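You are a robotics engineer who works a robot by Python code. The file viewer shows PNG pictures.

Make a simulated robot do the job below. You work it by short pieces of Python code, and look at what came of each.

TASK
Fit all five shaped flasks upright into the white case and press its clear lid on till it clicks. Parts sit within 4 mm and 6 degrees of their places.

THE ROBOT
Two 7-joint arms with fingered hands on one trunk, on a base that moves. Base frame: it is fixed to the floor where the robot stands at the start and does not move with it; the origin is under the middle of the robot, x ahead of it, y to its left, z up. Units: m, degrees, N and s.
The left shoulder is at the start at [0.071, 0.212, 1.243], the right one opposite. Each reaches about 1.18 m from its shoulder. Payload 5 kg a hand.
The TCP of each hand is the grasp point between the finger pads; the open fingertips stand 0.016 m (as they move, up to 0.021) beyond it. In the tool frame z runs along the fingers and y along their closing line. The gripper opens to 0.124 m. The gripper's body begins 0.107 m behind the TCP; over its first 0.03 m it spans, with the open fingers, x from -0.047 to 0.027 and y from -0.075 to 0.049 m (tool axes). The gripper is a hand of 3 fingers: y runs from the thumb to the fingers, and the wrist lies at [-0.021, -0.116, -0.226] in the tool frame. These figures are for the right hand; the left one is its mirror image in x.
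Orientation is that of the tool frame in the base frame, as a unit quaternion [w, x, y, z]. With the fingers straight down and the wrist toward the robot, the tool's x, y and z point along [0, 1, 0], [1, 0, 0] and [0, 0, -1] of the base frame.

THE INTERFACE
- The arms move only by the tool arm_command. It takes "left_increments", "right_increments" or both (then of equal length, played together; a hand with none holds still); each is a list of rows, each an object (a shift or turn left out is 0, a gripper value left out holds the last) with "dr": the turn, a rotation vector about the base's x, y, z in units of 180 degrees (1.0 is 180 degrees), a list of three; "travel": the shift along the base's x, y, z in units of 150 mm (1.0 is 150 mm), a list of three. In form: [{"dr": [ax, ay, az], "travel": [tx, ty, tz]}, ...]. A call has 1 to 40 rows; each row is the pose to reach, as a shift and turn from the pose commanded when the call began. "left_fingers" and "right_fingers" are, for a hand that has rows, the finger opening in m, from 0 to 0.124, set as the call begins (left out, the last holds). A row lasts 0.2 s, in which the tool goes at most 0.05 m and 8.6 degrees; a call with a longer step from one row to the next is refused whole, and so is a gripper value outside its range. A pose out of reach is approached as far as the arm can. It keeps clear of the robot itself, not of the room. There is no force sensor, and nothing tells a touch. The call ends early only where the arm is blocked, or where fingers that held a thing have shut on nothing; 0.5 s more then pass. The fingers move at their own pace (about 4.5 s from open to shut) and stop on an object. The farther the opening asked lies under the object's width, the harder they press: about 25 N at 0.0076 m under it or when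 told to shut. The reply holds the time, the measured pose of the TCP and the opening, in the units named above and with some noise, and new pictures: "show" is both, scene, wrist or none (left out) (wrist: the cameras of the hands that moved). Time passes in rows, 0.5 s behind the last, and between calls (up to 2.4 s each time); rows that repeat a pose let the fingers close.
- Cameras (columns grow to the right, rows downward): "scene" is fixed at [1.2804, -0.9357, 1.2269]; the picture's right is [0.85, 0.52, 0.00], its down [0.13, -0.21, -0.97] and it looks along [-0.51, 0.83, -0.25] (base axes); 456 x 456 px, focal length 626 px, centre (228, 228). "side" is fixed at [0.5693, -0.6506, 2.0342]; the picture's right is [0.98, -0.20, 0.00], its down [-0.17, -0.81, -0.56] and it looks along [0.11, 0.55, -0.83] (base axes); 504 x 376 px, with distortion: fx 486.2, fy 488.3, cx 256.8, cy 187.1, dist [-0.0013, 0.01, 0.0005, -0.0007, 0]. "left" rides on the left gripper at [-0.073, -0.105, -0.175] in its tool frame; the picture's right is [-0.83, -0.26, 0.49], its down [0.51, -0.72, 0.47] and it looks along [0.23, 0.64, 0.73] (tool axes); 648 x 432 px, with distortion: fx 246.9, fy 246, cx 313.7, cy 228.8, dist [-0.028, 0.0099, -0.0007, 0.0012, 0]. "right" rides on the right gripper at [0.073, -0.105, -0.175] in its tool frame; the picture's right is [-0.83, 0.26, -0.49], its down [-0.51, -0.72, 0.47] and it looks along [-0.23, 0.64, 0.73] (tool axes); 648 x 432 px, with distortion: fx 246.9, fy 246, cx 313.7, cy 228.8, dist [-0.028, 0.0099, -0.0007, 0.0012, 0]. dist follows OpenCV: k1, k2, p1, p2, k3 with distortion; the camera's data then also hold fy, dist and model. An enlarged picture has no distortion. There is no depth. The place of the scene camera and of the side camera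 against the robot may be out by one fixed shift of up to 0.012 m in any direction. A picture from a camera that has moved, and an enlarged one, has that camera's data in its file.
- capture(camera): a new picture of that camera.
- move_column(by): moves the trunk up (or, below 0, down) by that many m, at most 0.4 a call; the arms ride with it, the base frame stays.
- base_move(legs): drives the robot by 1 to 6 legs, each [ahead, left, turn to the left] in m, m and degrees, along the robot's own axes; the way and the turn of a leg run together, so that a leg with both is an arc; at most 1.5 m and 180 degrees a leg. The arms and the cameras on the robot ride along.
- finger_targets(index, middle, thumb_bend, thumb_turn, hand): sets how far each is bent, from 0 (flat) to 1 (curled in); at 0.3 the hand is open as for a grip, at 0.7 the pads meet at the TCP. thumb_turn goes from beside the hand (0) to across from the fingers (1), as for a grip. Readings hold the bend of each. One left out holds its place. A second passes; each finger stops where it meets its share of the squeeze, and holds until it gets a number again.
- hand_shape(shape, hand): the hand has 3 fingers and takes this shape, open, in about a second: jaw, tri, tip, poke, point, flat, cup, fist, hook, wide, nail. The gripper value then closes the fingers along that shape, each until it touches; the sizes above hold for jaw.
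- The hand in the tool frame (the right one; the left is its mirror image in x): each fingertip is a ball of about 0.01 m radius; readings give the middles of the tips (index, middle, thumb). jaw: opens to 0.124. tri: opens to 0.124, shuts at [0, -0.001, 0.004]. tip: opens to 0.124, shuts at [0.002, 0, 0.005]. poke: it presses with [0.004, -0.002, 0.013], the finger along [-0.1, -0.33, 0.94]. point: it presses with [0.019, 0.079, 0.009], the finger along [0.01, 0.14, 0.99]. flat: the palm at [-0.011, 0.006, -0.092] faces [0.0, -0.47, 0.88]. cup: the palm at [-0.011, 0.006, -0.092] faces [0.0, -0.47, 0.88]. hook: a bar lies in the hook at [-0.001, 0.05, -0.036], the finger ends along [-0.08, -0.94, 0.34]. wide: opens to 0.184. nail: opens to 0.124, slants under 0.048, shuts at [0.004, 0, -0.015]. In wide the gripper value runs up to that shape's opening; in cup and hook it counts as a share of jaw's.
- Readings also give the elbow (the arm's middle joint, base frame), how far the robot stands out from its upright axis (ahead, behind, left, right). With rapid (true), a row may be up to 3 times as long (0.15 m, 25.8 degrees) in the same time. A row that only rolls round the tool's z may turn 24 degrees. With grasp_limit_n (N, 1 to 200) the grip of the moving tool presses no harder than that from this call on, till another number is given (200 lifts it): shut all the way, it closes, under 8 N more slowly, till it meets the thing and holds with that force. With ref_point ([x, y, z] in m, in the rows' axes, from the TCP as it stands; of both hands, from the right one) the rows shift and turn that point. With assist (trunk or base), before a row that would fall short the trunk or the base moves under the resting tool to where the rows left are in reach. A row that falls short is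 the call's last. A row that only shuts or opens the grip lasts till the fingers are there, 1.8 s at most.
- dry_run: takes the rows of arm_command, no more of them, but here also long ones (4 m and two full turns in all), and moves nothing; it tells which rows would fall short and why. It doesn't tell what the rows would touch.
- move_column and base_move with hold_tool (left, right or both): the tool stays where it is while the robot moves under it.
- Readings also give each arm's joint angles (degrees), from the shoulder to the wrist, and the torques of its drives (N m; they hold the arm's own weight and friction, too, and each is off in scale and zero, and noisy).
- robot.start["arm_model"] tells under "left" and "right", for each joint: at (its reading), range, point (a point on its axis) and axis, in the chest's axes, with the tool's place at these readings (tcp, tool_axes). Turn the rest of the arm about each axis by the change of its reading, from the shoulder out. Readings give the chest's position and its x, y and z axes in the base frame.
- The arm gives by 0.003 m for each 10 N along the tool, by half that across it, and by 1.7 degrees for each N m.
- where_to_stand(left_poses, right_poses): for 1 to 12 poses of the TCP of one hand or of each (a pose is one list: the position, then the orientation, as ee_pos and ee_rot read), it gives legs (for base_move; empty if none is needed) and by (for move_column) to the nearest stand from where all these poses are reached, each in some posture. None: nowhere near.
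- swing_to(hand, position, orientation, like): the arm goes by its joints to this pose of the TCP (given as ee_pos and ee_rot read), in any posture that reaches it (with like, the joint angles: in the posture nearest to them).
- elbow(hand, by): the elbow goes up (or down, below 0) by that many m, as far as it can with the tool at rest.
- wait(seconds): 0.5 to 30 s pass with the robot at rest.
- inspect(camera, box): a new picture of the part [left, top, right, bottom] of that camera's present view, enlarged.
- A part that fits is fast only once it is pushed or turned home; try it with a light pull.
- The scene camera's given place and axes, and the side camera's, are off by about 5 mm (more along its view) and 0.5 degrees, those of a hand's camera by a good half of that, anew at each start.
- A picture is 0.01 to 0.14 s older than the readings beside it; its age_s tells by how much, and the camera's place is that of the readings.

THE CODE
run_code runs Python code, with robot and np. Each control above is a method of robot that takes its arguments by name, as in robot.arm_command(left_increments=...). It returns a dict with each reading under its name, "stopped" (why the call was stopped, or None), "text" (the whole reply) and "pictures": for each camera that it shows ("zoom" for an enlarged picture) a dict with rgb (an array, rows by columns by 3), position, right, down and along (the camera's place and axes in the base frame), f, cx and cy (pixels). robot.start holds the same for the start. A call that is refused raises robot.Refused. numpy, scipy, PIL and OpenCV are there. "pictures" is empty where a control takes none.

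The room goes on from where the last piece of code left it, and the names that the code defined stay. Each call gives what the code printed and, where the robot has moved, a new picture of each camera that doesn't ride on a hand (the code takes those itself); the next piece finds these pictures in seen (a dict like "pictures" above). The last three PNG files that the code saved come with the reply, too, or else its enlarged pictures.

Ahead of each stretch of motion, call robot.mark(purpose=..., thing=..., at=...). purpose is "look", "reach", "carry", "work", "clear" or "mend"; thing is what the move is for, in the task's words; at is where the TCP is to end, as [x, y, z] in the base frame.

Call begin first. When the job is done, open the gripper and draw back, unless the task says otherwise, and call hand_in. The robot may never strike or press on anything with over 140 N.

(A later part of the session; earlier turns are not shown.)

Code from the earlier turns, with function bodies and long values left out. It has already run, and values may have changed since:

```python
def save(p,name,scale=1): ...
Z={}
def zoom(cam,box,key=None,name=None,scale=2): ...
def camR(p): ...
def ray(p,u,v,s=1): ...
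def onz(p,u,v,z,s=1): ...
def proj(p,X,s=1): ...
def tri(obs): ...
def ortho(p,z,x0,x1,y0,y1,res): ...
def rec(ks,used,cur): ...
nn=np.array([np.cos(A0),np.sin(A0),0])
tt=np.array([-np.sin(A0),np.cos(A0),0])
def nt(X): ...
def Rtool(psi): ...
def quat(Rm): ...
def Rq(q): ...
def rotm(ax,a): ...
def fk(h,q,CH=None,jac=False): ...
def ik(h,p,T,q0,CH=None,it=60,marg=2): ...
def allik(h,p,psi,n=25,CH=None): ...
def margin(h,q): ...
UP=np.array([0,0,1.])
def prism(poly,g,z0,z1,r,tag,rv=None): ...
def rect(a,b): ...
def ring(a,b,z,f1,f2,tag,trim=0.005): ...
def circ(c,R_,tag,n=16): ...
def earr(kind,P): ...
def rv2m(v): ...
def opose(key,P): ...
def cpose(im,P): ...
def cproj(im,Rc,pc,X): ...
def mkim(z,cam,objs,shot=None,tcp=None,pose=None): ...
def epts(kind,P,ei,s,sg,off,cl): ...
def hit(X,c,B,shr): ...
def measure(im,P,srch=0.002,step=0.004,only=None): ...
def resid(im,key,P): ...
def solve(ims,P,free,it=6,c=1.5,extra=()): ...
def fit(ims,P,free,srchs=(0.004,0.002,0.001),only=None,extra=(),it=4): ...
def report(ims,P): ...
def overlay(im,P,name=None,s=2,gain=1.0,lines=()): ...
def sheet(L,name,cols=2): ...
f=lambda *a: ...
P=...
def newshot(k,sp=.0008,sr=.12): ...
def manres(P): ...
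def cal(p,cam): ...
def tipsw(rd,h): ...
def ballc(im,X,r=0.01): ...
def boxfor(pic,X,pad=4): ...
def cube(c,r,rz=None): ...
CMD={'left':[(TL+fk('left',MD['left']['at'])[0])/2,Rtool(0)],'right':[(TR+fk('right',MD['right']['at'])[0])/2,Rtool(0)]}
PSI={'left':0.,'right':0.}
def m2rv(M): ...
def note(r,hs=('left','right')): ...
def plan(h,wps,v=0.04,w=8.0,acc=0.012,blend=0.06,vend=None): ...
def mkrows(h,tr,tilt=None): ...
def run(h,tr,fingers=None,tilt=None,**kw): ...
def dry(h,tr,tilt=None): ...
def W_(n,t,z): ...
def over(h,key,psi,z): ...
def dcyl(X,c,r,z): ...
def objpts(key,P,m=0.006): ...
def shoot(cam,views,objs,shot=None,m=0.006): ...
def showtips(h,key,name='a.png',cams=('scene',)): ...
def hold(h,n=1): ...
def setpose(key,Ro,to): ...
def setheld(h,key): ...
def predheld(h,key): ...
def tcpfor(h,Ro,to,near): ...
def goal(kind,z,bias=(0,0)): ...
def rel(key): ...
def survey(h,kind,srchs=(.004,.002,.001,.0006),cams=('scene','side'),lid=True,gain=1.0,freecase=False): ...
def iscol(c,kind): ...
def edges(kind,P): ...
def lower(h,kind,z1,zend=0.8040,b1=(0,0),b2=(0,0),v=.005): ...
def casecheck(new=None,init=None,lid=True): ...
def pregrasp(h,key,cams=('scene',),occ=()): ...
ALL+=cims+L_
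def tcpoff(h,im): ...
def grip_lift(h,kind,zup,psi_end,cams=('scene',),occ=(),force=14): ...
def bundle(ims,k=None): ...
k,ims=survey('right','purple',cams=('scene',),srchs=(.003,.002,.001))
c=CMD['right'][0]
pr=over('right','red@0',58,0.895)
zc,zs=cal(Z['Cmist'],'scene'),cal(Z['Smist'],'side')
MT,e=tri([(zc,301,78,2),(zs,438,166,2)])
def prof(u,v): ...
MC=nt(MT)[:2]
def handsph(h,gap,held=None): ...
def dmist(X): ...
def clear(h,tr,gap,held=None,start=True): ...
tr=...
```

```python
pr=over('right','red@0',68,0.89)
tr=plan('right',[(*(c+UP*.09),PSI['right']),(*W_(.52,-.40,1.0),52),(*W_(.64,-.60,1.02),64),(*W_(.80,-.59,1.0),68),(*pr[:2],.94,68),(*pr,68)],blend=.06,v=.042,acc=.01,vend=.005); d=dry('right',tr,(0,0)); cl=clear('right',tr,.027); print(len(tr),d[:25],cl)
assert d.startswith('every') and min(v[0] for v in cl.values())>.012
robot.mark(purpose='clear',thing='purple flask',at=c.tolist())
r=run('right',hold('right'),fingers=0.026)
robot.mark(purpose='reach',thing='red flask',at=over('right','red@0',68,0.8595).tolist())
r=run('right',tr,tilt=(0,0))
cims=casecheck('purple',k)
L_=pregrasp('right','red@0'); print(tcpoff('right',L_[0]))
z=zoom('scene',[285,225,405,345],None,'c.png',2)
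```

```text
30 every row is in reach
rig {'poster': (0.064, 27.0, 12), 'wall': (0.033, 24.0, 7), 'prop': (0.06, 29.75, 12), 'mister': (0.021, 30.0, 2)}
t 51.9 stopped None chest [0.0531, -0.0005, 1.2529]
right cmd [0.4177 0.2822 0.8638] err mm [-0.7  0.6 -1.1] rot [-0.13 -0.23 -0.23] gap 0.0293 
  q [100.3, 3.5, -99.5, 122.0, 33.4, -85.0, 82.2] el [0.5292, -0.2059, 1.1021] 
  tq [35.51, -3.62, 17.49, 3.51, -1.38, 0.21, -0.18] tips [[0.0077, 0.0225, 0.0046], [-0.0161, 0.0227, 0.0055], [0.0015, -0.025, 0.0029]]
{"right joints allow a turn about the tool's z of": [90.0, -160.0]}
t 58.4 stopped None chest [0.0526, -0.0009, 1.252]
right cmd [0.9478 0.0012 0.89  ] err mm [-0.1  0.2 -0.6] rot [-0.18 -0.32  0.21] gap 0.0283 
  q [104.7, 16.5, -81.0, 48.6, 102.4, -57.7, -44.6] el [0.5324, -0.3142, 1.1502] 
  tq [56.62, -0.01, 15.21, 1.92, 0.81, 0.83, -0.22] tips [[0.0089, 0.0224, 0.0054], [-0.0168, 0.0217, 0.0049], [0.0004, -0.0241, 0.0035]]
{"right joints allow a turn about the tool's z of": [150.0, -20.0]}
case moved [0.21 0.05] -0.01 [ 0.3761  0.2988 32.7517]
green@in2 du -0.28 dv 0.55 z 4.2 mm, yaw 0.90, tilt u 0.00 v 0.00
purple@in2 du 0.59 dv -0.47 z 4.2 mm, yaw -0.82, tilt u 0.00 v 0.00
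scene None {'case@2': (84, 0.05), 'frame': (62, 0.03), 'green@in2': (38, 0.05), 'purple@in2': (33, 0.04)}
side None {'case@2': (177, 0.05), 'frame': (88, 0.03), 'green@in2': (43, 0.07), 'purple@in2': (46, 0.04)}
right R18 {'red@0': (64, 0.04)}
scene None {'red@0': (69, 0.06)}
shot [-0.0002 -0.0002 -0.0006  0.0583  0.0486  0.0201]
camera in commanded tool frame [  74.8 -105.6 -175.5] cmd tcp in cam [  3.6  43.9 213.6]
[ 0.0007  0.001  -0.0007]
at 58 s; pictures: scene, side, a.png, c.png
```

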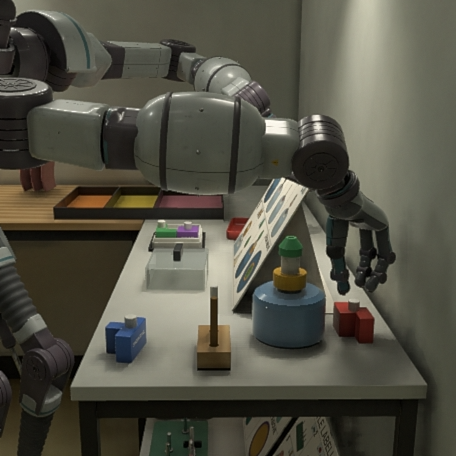

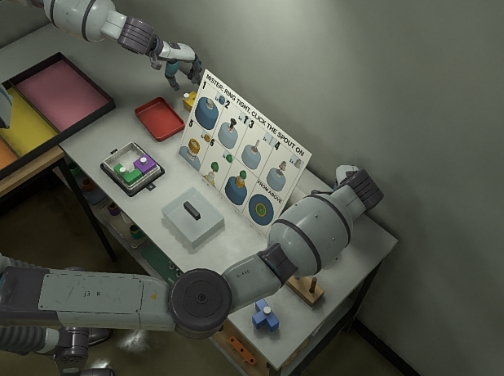

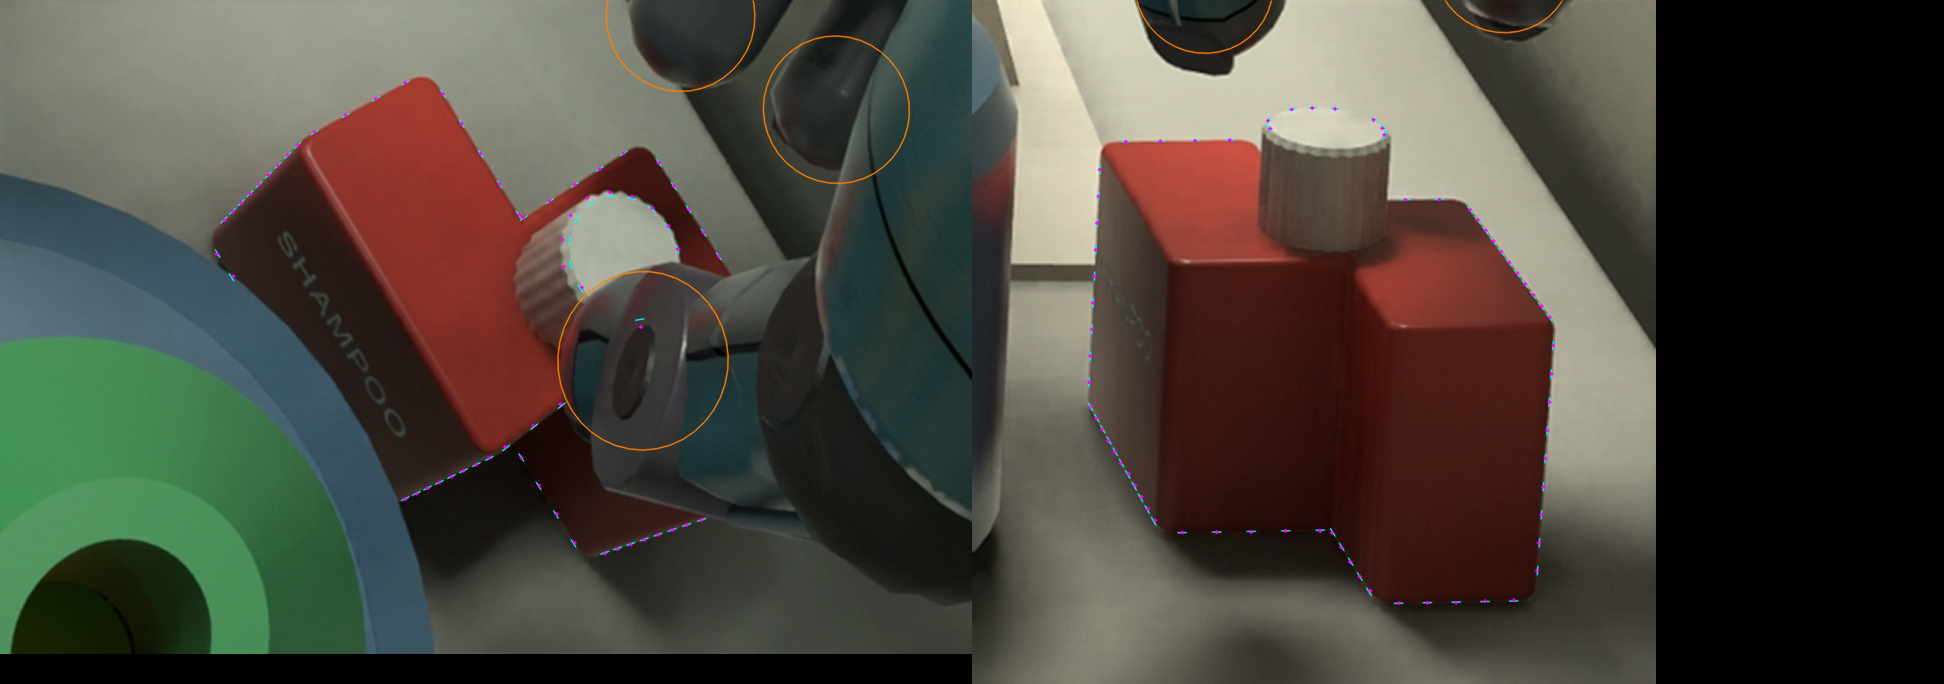

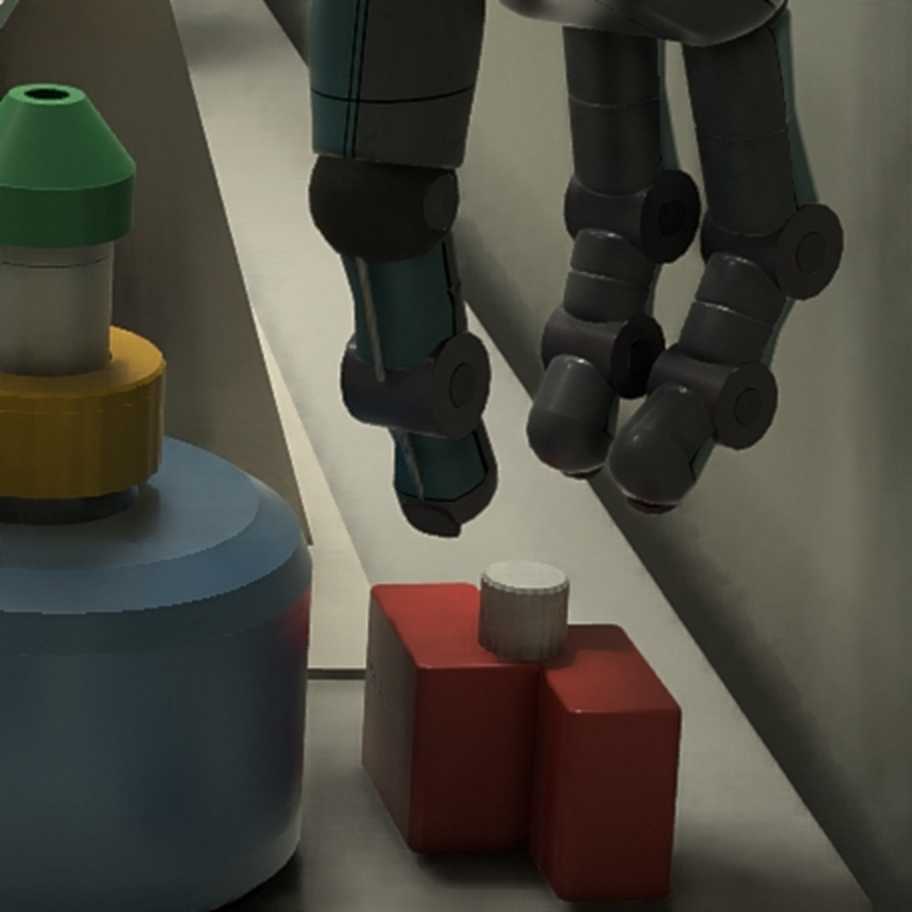

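```python
ALL+=cims+L_
pr=over('right','red@0',68,0.8595)-tcpoff('right',L_[0])
r=run('right',plan('right',[(*pr,68)],v=.012,acc=.005,vend=.003))
L_=pregrasp('right','red@0'); e=CMD['right'][0]+tcpoff('right',L_[0])-over('right','red@0',68,0.8595); print(e)
assert np.abs(e).max()<.0015 and r['stopped'] is None
k=grip_lift('right','red',0.97,66)
```

```text
t 59.8 stopped None chest [0.0529, 0.001, 1.2535]
right cmd [0.9471 0.0001 0.8602] err mm [ 0.1  0.4 -0.7] rot [-0.18 -0.32  0.21] gap 0.0283 
  q [103.1, 16.0, -81.9, 47.1, 103.3, -56.0, -46.6] el [0.5262, -0.3091, 1.1379] 
  tq [56.69, 0.5, 15.07, 1.99, 0.7, 0.82, -0.21] tips [[0.0089, 0.0224, 0.0054], [-0.0168, 0.0217, 0.0049], [0.0004, -0.0241, 0.0035]]
{"right joints allow a turn about the tool's z of": [150.0, -20.0]}
right R19 {'red@0': (44, 0.06)}
scene None {'red@0': (63, 0.05)}
shot [-0.0016  0.     -0.0005  0.0387  0.022  -0.0008]
camera in commanded tool frame [  75.  -106.3 -174.9] cmd tcp in cam [  4.   43.6 213.5]
[-0.0003 -0.0003 -0.0004]
t 61.3 stopped None chest [0.0529, 0.001, 1.2534]
right cmd [0.9471 0.0001 0.8602] err mm [ 0.   0.4 -0.8] rot [-0.18 -0.32  0.21] gap 0.0131 
  q [103.1, 16.0, -81.9, 47.1, 103.3, -56.0, -46.6] el [0.5262, -0.3091, 1.1379] 
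  tq [56.44, 0.48, 14.8, 1.9, 0.87, 0.83, -0.2] tips [[0.0075, 0.0142, 0.0041], [-0.0167, 0.0115, 0.0041], [0.0002, -0.0162, 0.0029]]
{"right joints allow a turn about the tool's z of": [150.0, -20.0]}
[ 0.9512 -0.0005 33.422   0.8003 -0.1857 -0.0079] [0.0003 0.0007 0.114  0.0003 0.219  0.1606]
right R20 {'red@h20': (46, 0.05)}
scene None {'red@h20': (62, 0.03)}
in hand: cap top [-4.   1.1 -0.7] yaw rel -34.58 up in tool [0.08 0.17]
t 63.4 stopped None chest [0.0523, 0.0002, 1.252]
right cmd [0.9471 0.0001 0.97  ] err mm [ 0.5 -0.9  0.1] rot [-0.07  0.25  0.21] gap 0.0103 
  q [109.8, 17.8, -80.9, 51.3, 103.8, -61.9, -40.8] el [0.5325, -0.3229, 1.1892] 
  tq [57.11, 0.43, 16.07, 1.16, 0.93, 0.74, -0.19] tips [[0.0091, 0.0128, 0.0044], [-0.016, 0.0108, 0.0047], [0.0002, -0.0162, 0.0029]]
{"right joints allow a turn about the tool's z of": [160.0, -30.0]}
[ 0.9502 -0.0006 30.6882  0.91   -0.879   0.6413] [0.0003 0.0007 0.1071 0.0002 0.2046 0.1512]
right R21 {'red@h21': (62, 0.03)}
scene None {'red@h21': (63, 0.02)}
in hand: cap top [-3.5  1.6 -0.5] yaw rel -37.31 up in tool [-0.27  1.06]
at 63 s; pictures: scene, side, a.png
```

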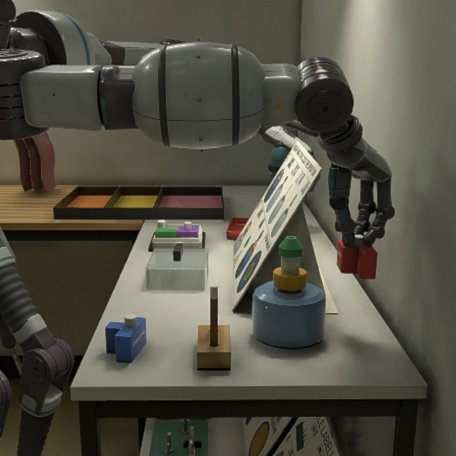

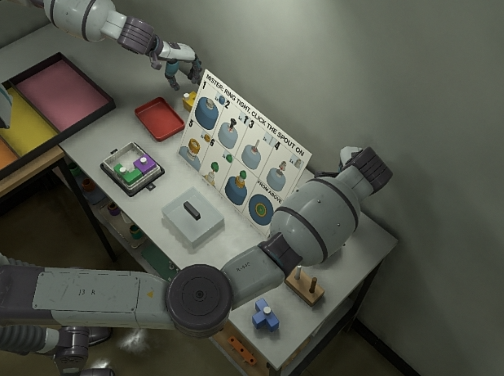

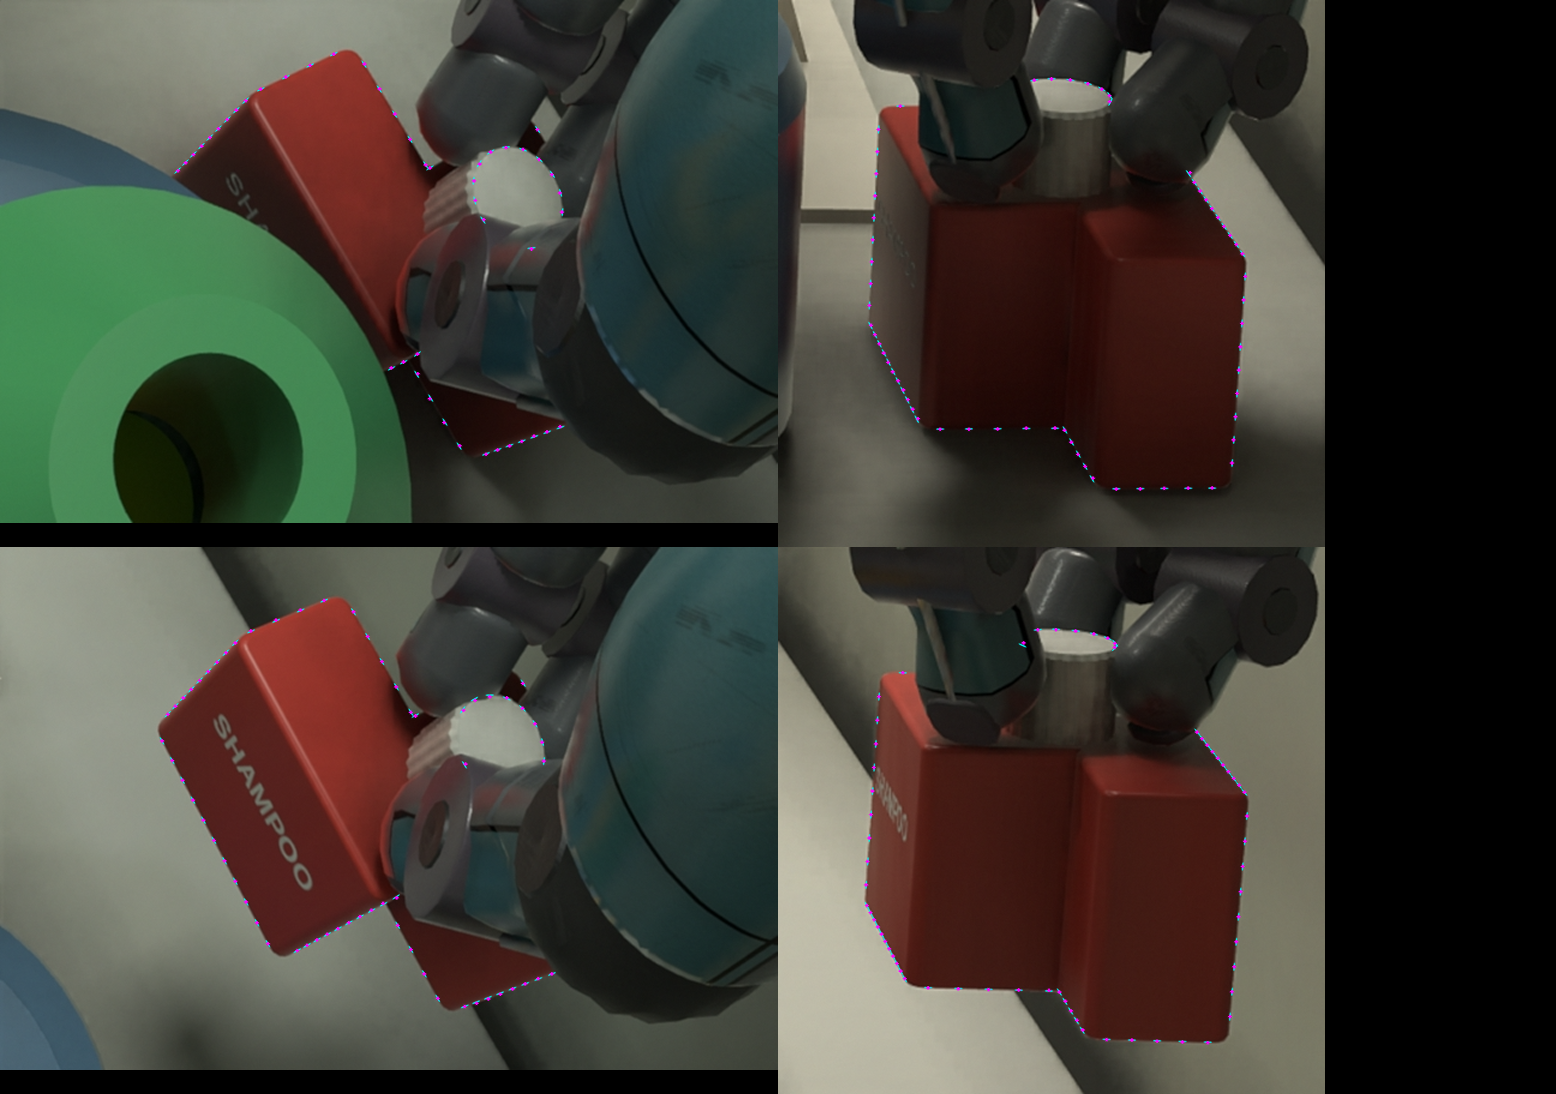

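```python
p,psi,tl=tcpfor('right',*goal('red',0.853,(.0003,.0002)),68); print(p,psi,tl)
tr=plan('right',[(*W_(.79,-.60,1.02),68),(*W_(.62,-.61,1.03),68),(*W_(.49,-.42,1.0),68),(*p[:2],.975,psi),(*p,psi)],blend=.06,v=.036,acc=.007,vend=.005); d=dry('right',tr,tl); cl=clear('right',tr,.02,True); print(len(tr),d[:25],cl)
assert d.startswith('every') and min(v[0] for v in cl.values())>.018
r=run('right',tr,tilt=tl)
k,ims=survey('right','red',cams=('scene',)); bundle(ims,k); setheld('right',k)
```

```text
[0.3365 0.3066 0.913 ] 70.06350562320836 [ 0.9016 -0.6092]
35 every row is in reach
rig {'poster': (0.058, 0.0, 9), 'wall': (0.036, 0.5, 7), 'prop': (0.039, 0.0, 22), 'mister': (0.021, 7.75, 22), 'pegs': (0.035, 12.25, 19), 'lid': (0.049, 22.75, 19)}
t 70.7 stopped None chest [0.0525, 0.0003, 1.2516]
right cmd [0.3365 0.3066 0.913 ] err mm [-1.  -0.  -0.1] rot [ 0.26 -0.06 -0.1 ] gap 0.0097 
  q [102.2, 2.5, -95.9, 126.6, 42.2, -72.1, 58.5] el [0.5351, -0.1964, 1.1193] 
  tq [34.84, -3.07, 18.36, 3.23, -1.26, 0.81, -0.14] tips [[0.0091, 0.0128, 0.0044], [-0.016, 0.0108, 0.0047], [0.0002, -0.0162, 0.0029]]
{"right joints allow a turn about the tool's z of": [100.0, -190.0]}
red@h22 du 0.57 dv 1.29 z 53.0 mm, yaw -0.77, tilt u -0.36 v -0.93 sd [0.0001 0.0001 0.1276 0.0001 0.2114 0.16  ] shot [-0.0006 -0.0016 -0.0011 -0.0847  0.066  -0.0137]
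right R22 {'red@h22': (64, 0.05), 'case@2': (39, 0.09), 'frame': (27, 0.02), 'green@in2': (13, 0.16), 'purple@in2': (11, 0.11)}
right R22 {'red@h22': (63, 0.15), 'case@2': (60, 0.21), 'frame': (71, 0.03), 'green@in2': (51, 0.18), 'purple@in2': (24, 0.08)}
scene None {'red@h22': (62, 0.09), 'case@2': (81, 0.06), 'frame': (62, 0.03), 'green@in2': (36, 0.06), 'purple@in2': (33, 0.04)}
in hand: cap top [-1.9  1.9 -0.5] yaw rel -38.08 up in tool [0.59 0.54]
right R22 {'red@h22': (66, 0.06), 'case@2': (40, 0.09), 'frame': (27, 0.01), 'green@in2': (13, 0.19), 'purple@in2': (11, 0.12)}
right R22 {'red@h22': (65, 0.13), 'case@2': (61, 0.17), 'frame': (71, 0.04), 'green@in2': (52, 0.2), 'purple@in2': (25, 0.07)}
scene None {'red@h22': (65, 0.08), 'case@2': (82, 0.06), 'frame': (62, 0.02), 'green@in2': (37, 0.06), 'purple@in2': (33, 0.05)}
green@in2 du -0.25 dv 0.45 z 4.3 mm, yaw 0.93, tilt u 0.00 v 0.00
purple@in2 du 0.66 dv -0.45 z 4.3 mm, yaw -0.73, tilt u 0.00 v 0.00
red@h22 du 0.56 dv 1.26 z 53.1 mm, yaw -0.71, tilt u -0.26 v -0.98
in hand: cap top [-1.7  2.2 -0.6] yaw rel -38.1 up in tool [0.54 0.44]
at 71 s; pictures: scene, side, a.png, b.png
```

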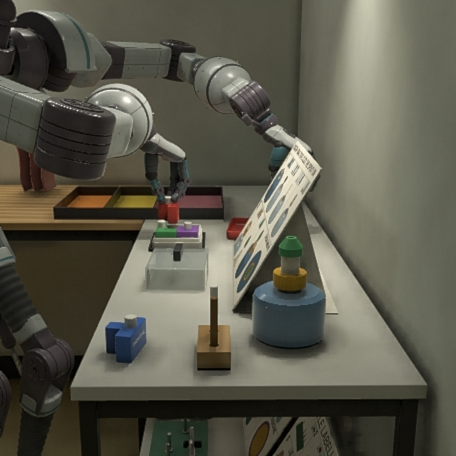

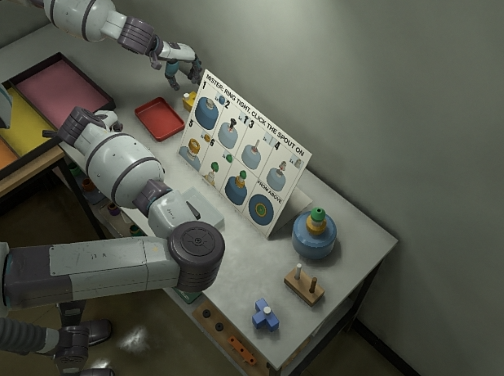

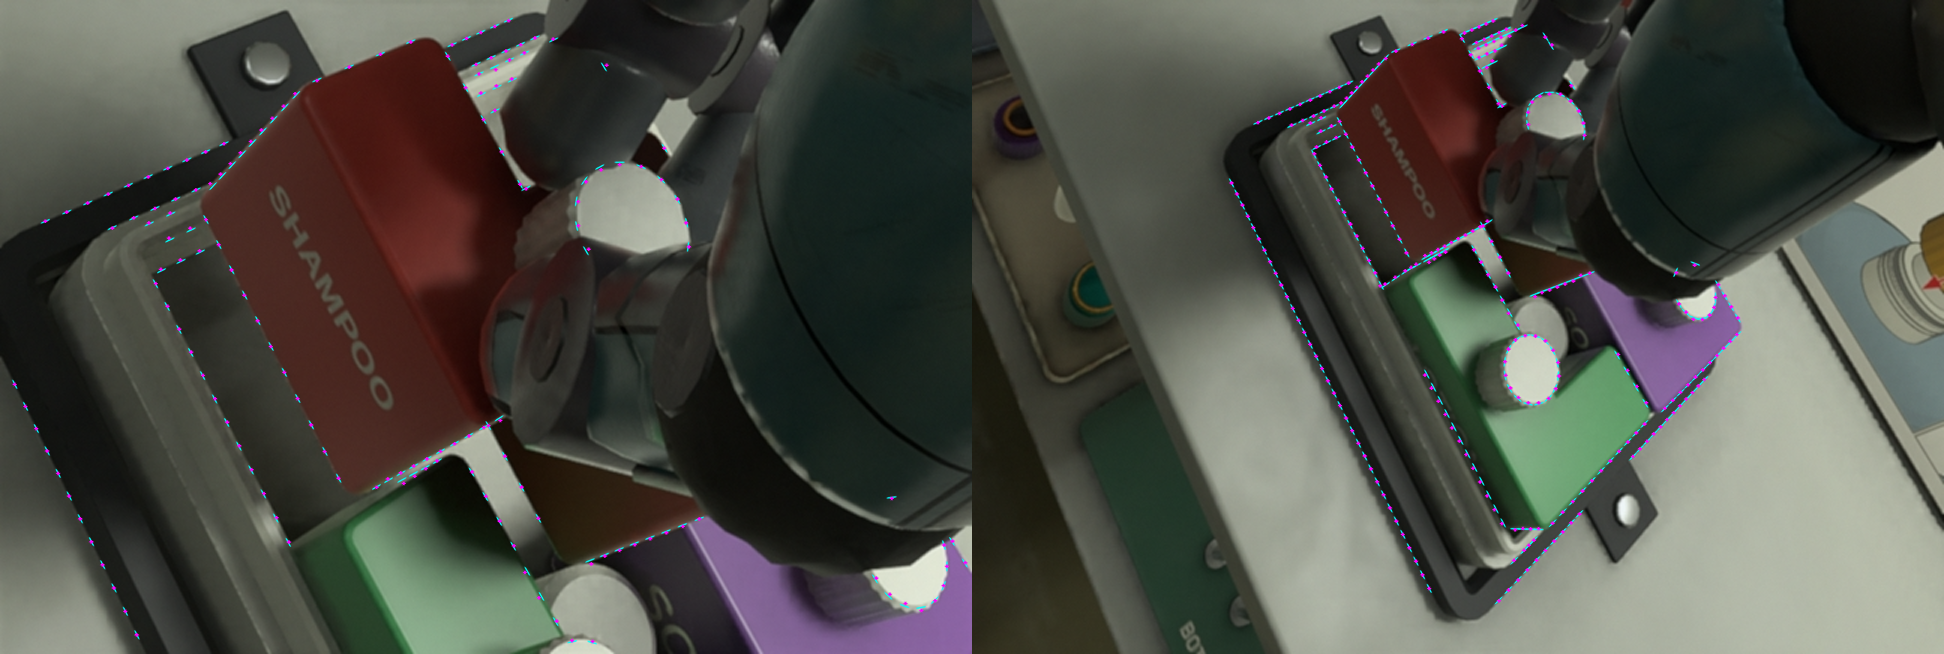

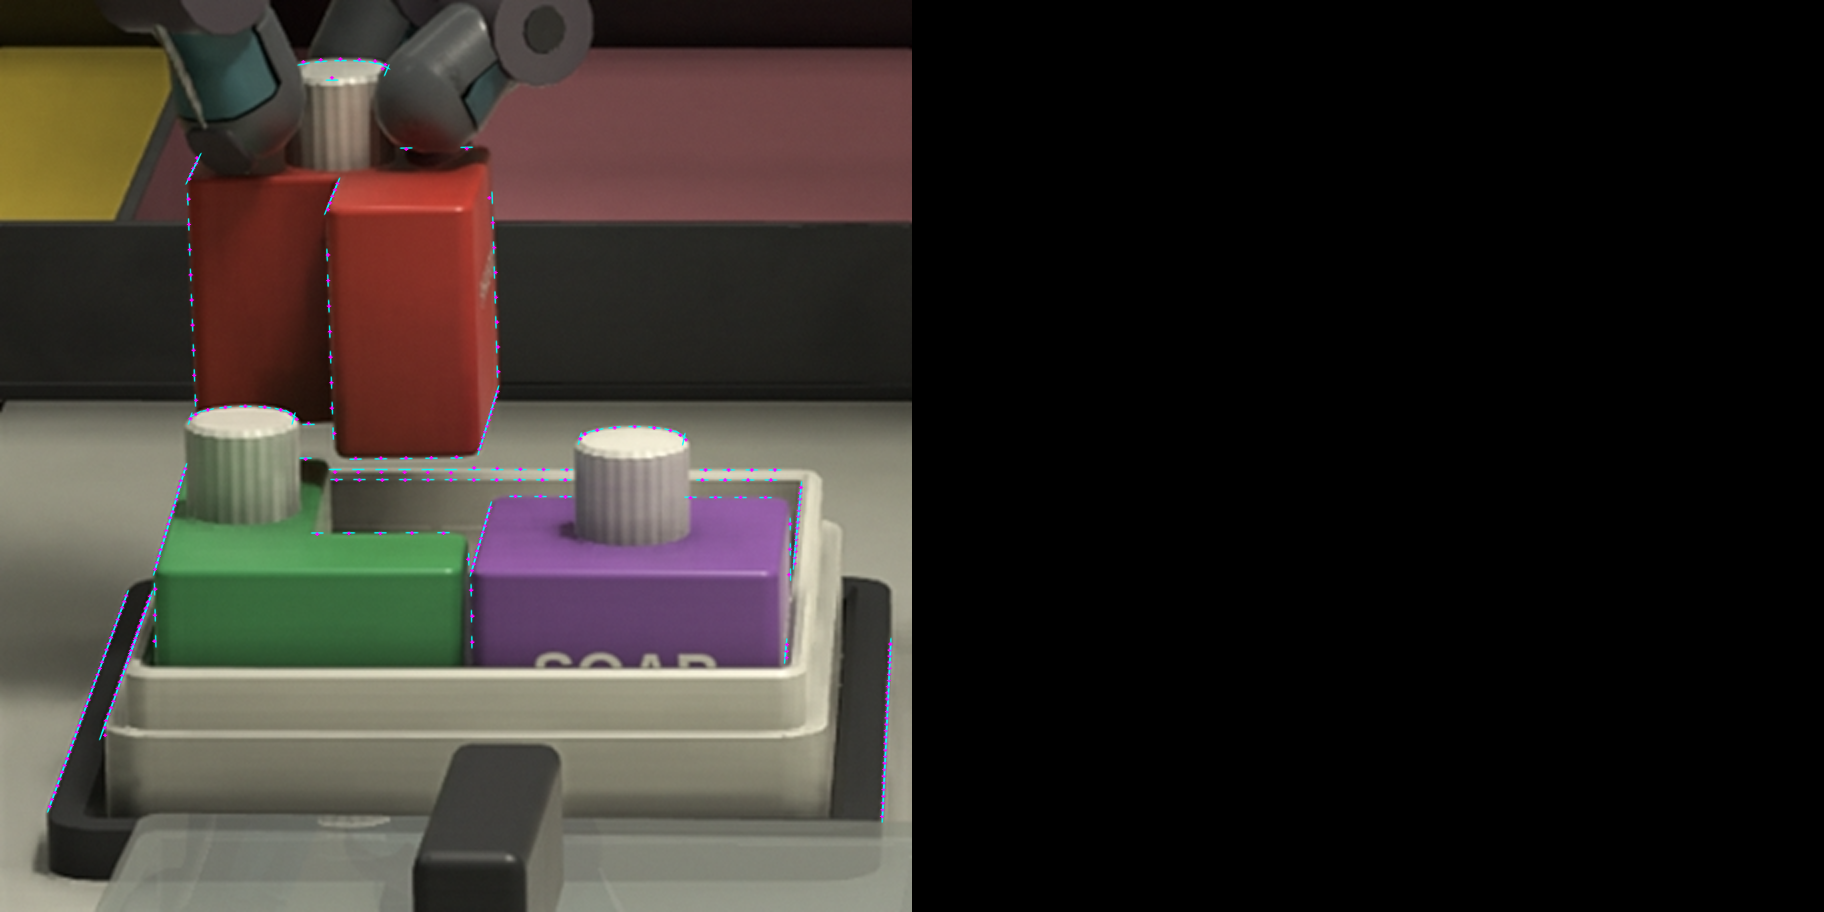

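```python
r=lower('right','red',0.8495,0.8345,b1=(.0003,.0007),b2=(.0003,.0006))
k,ims=survey('right','red',cams=('scene',),srchs=(.003,.002,.001))
```

```text
t 72.4 stopped None chest [0.0525, 0.0004, 1.2516]
right cmd [0.3377 0.3062 0.8944] err mm [ 1.4  0.1 -0.6] rot [-0.19 -0.08 -0.11] gap 0.0097 
  q [100.9, 3.0, -97.0, 125.3, 42.3, -70.3, 56.9] el [0.5291, -0.2026, 1.1084] 
  tq [34.2, -3.28, 18.09, 3.58, -1.2, 0.88, -0.13] tips [[0.0091, 0.0128, 0.0044], [-0.016, 0.0108, 0.0047], [0.0002, -0.0162, 0.0029]]
{"right joints allow a turn about the tool's z of": [110.0, -190.0]}
red@h23 du 0.55 dv -0.29 z 34.5 mm, yaw 0.05, tilt u 0.28 v 0.32 sd [0.0001 0.0001 0.1427 0.0001 0.2442 0.189 ] shot [-0.0014  0.0023  0.0006  0.1142  0.0097 -0.0643]
right R23 {'red@h23': (56, 0.07), 'case@2': (45, 0.06), 'frame': (36, 0.02), 'green@in2': (4, 0.27), 'purple@in2': (2, 0.4)}
right R23 {'red@h23': (58, 0.11), 'case@2': (71, 0.25), 'frame': (78, 0.05), 'green@in2': (41, 0.11), 'purple@in2': (25, 0.08)}
scene None {'red@h23': (41, 0.09), 'case@2': (67, 0.05), 'frame': (62, 0.03), 'green@in2': (36, 0.04), 'purple@in2': (33, 0.05)}
in hand: cap top [-2.9  1.9 -0.7] yaw rel -38.04 up in tool [0.13 0.52]
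at 72 s; pictures: scene, side, a.png, b.png
```

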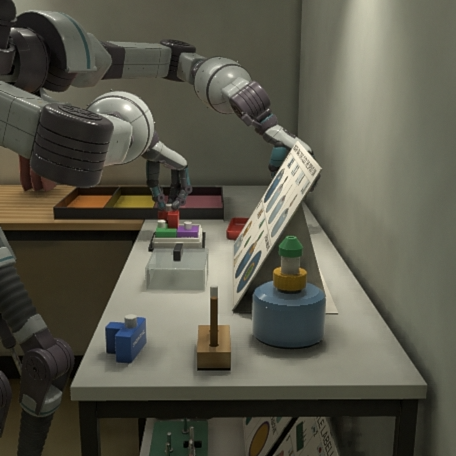

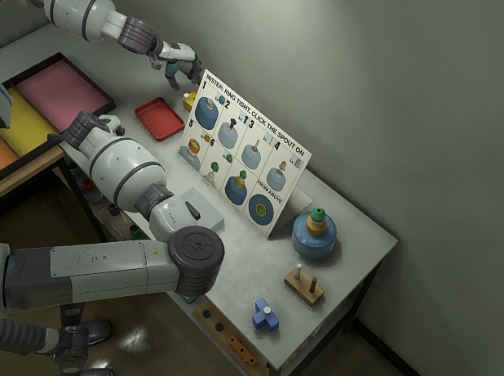

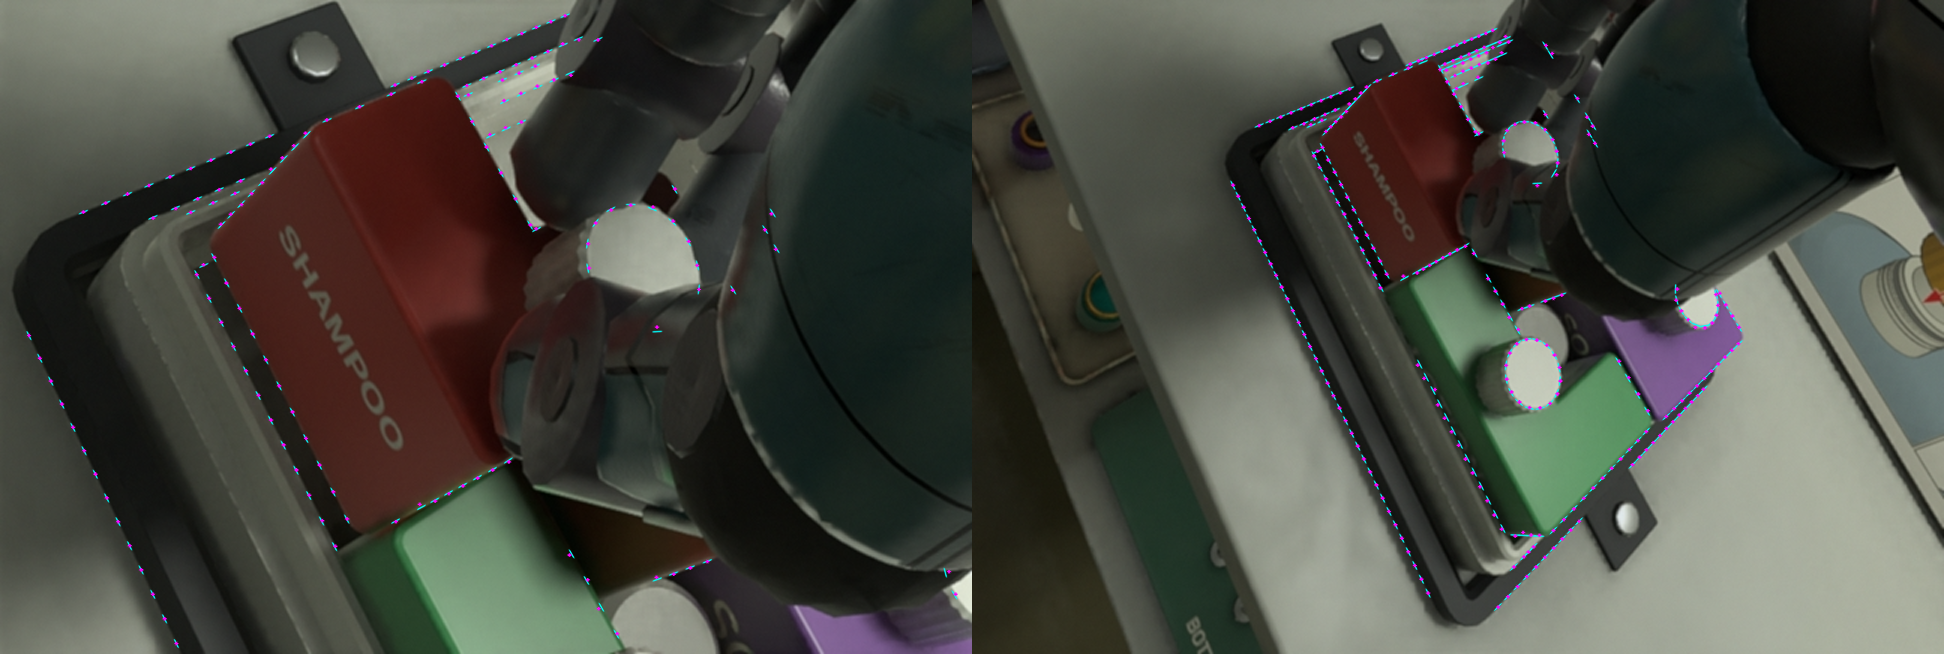

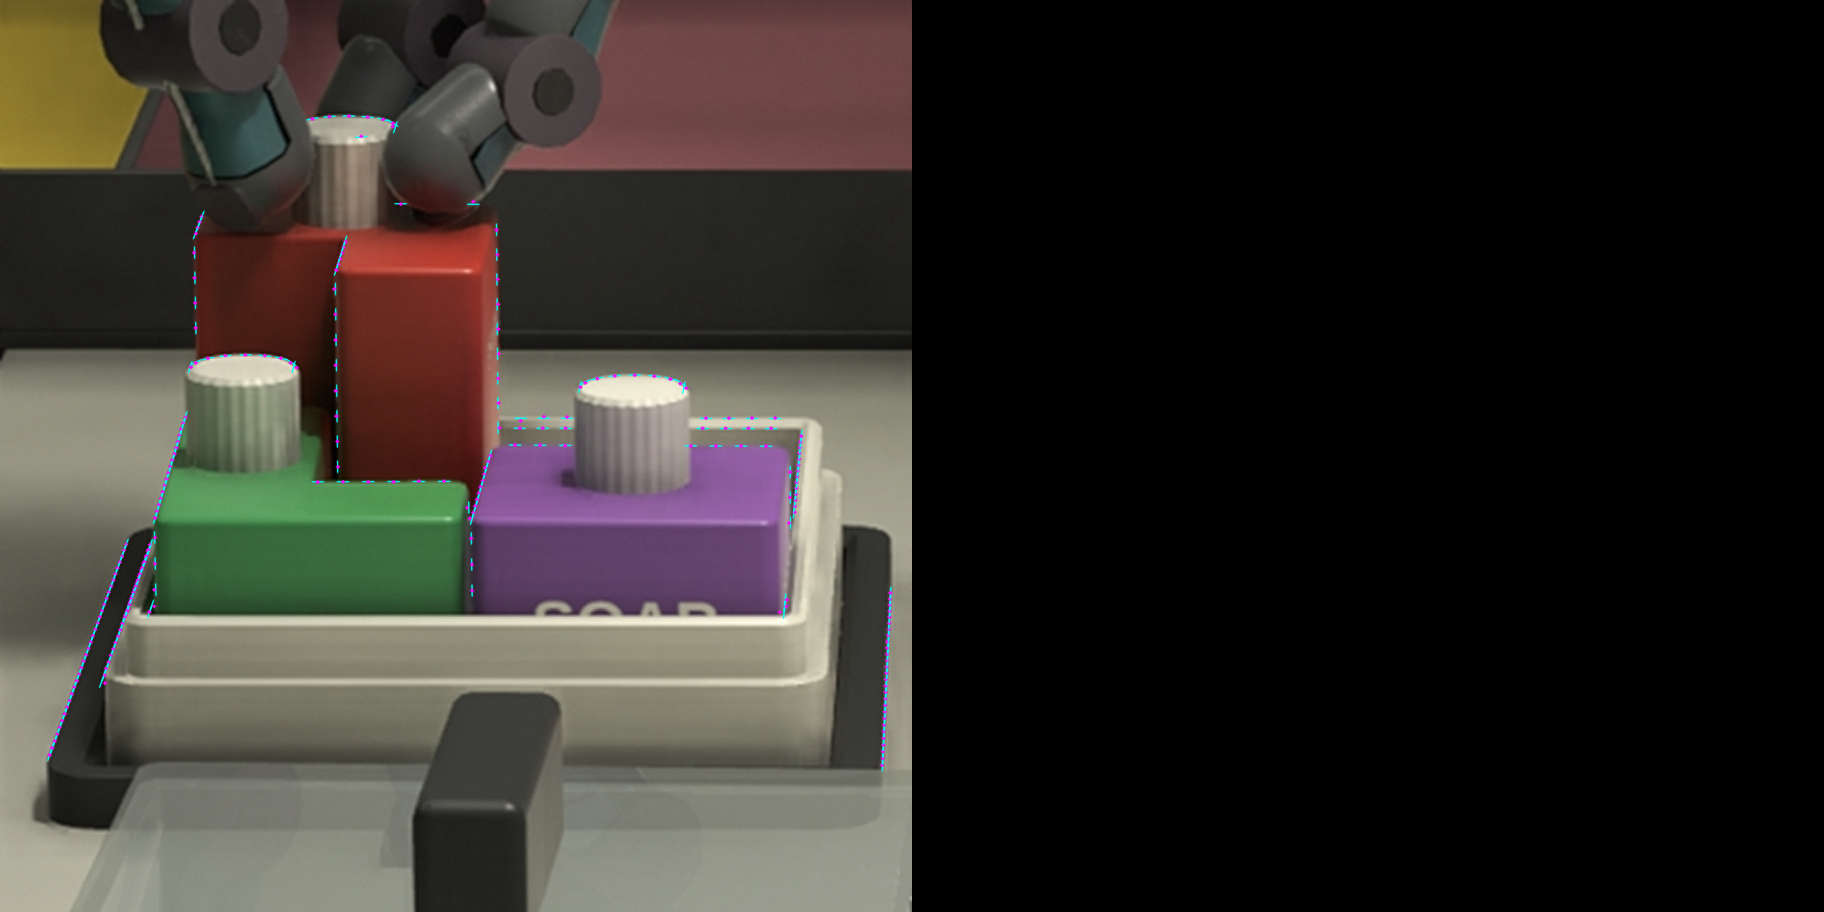

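```python
r=lower('right','red',0.8325,0.8040,b1=(.0002,-.0002),b2=(-.0004,-.0003))
k,ims=survey('right','red',cams=('scene',),srchs=(.003,.002,.001))
c=CMD['right'][0]; pb=over('right','blue@0',12,0.89)
tr=plan('right',[(*(c+UP*.08),PSI['right']),(*pb[:2],.95,12),(*pb,12)],blend=.06,v=.042,acc=.01,vend=.005); d=dry('right',tr,(0,0)); cl=clear('right',tr,.027); print(len(tr),d[:25],cl)
```

```text
t 74.9 stopped None chest [0.0523, 0.0003, 1.2521]
right cmd [0.3364 0.3058 0.8638] err mm [ 0.7 -0.1  0.4] rot [ 0.35 -0.21 -0.06] gap 0.0097 
  q [98.9, 3.4, -99.8, 124.4, 38.3, -68.8, 57.2] el [0.5239, -0.2058, 1.0924] 
  tq [33.85, -3.8, 17.47, 3.91, -0.88, 0.7, -0.22] tips [[0.0091, 0.0128, 0.0044], [-0.016, 0.0108, 0.0047], [0.0002, -0.0162, 0.0029]]
{"right joints allow a turn about the tool's z of": [110.0, -190.0]}
red@h24 du -0.87 dv -0.04 z 4.4 mm, yaw 0.31, tilt u 0.58 v 0.22 sd [0.0004 0.0003 0.2731 0.0002 0.4707 0.5075] shot [-0.001   0.0016 -0.0001  0.085   0.0014 -0.0048]
right R24 {'red@h24': (30, 0.05), 'case@2': (47, 0.04), 'frame': (26, 0.02), 'green@in2': (9, 0.03)}
right R24 {'red@h24': (29, 0.09), 'case@2': (72, 0.34), 'frame': (71, 0.09), 'green@in2': (39, 0.09), 'purple@in2': (28, 0.14)}
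scene None {'red@h24': (18, 0.07), 'case@2': (68, 0.05), 'frame': (62, 0.02), 'green@in2': (37, 0.03), 'purple@in2': (33, 0.05)}
in hand: cap top [-3.1  1.5 -1.1] yaw rel -37.73 up in tool [-0.47  0.33]
25 every row is in reach
rig {'pegs': (0.056, 24.5, 6), 'lid': (0.059, 10.25, 1)}
at 75 s; pictures: scene, side, a.png, b.png
```

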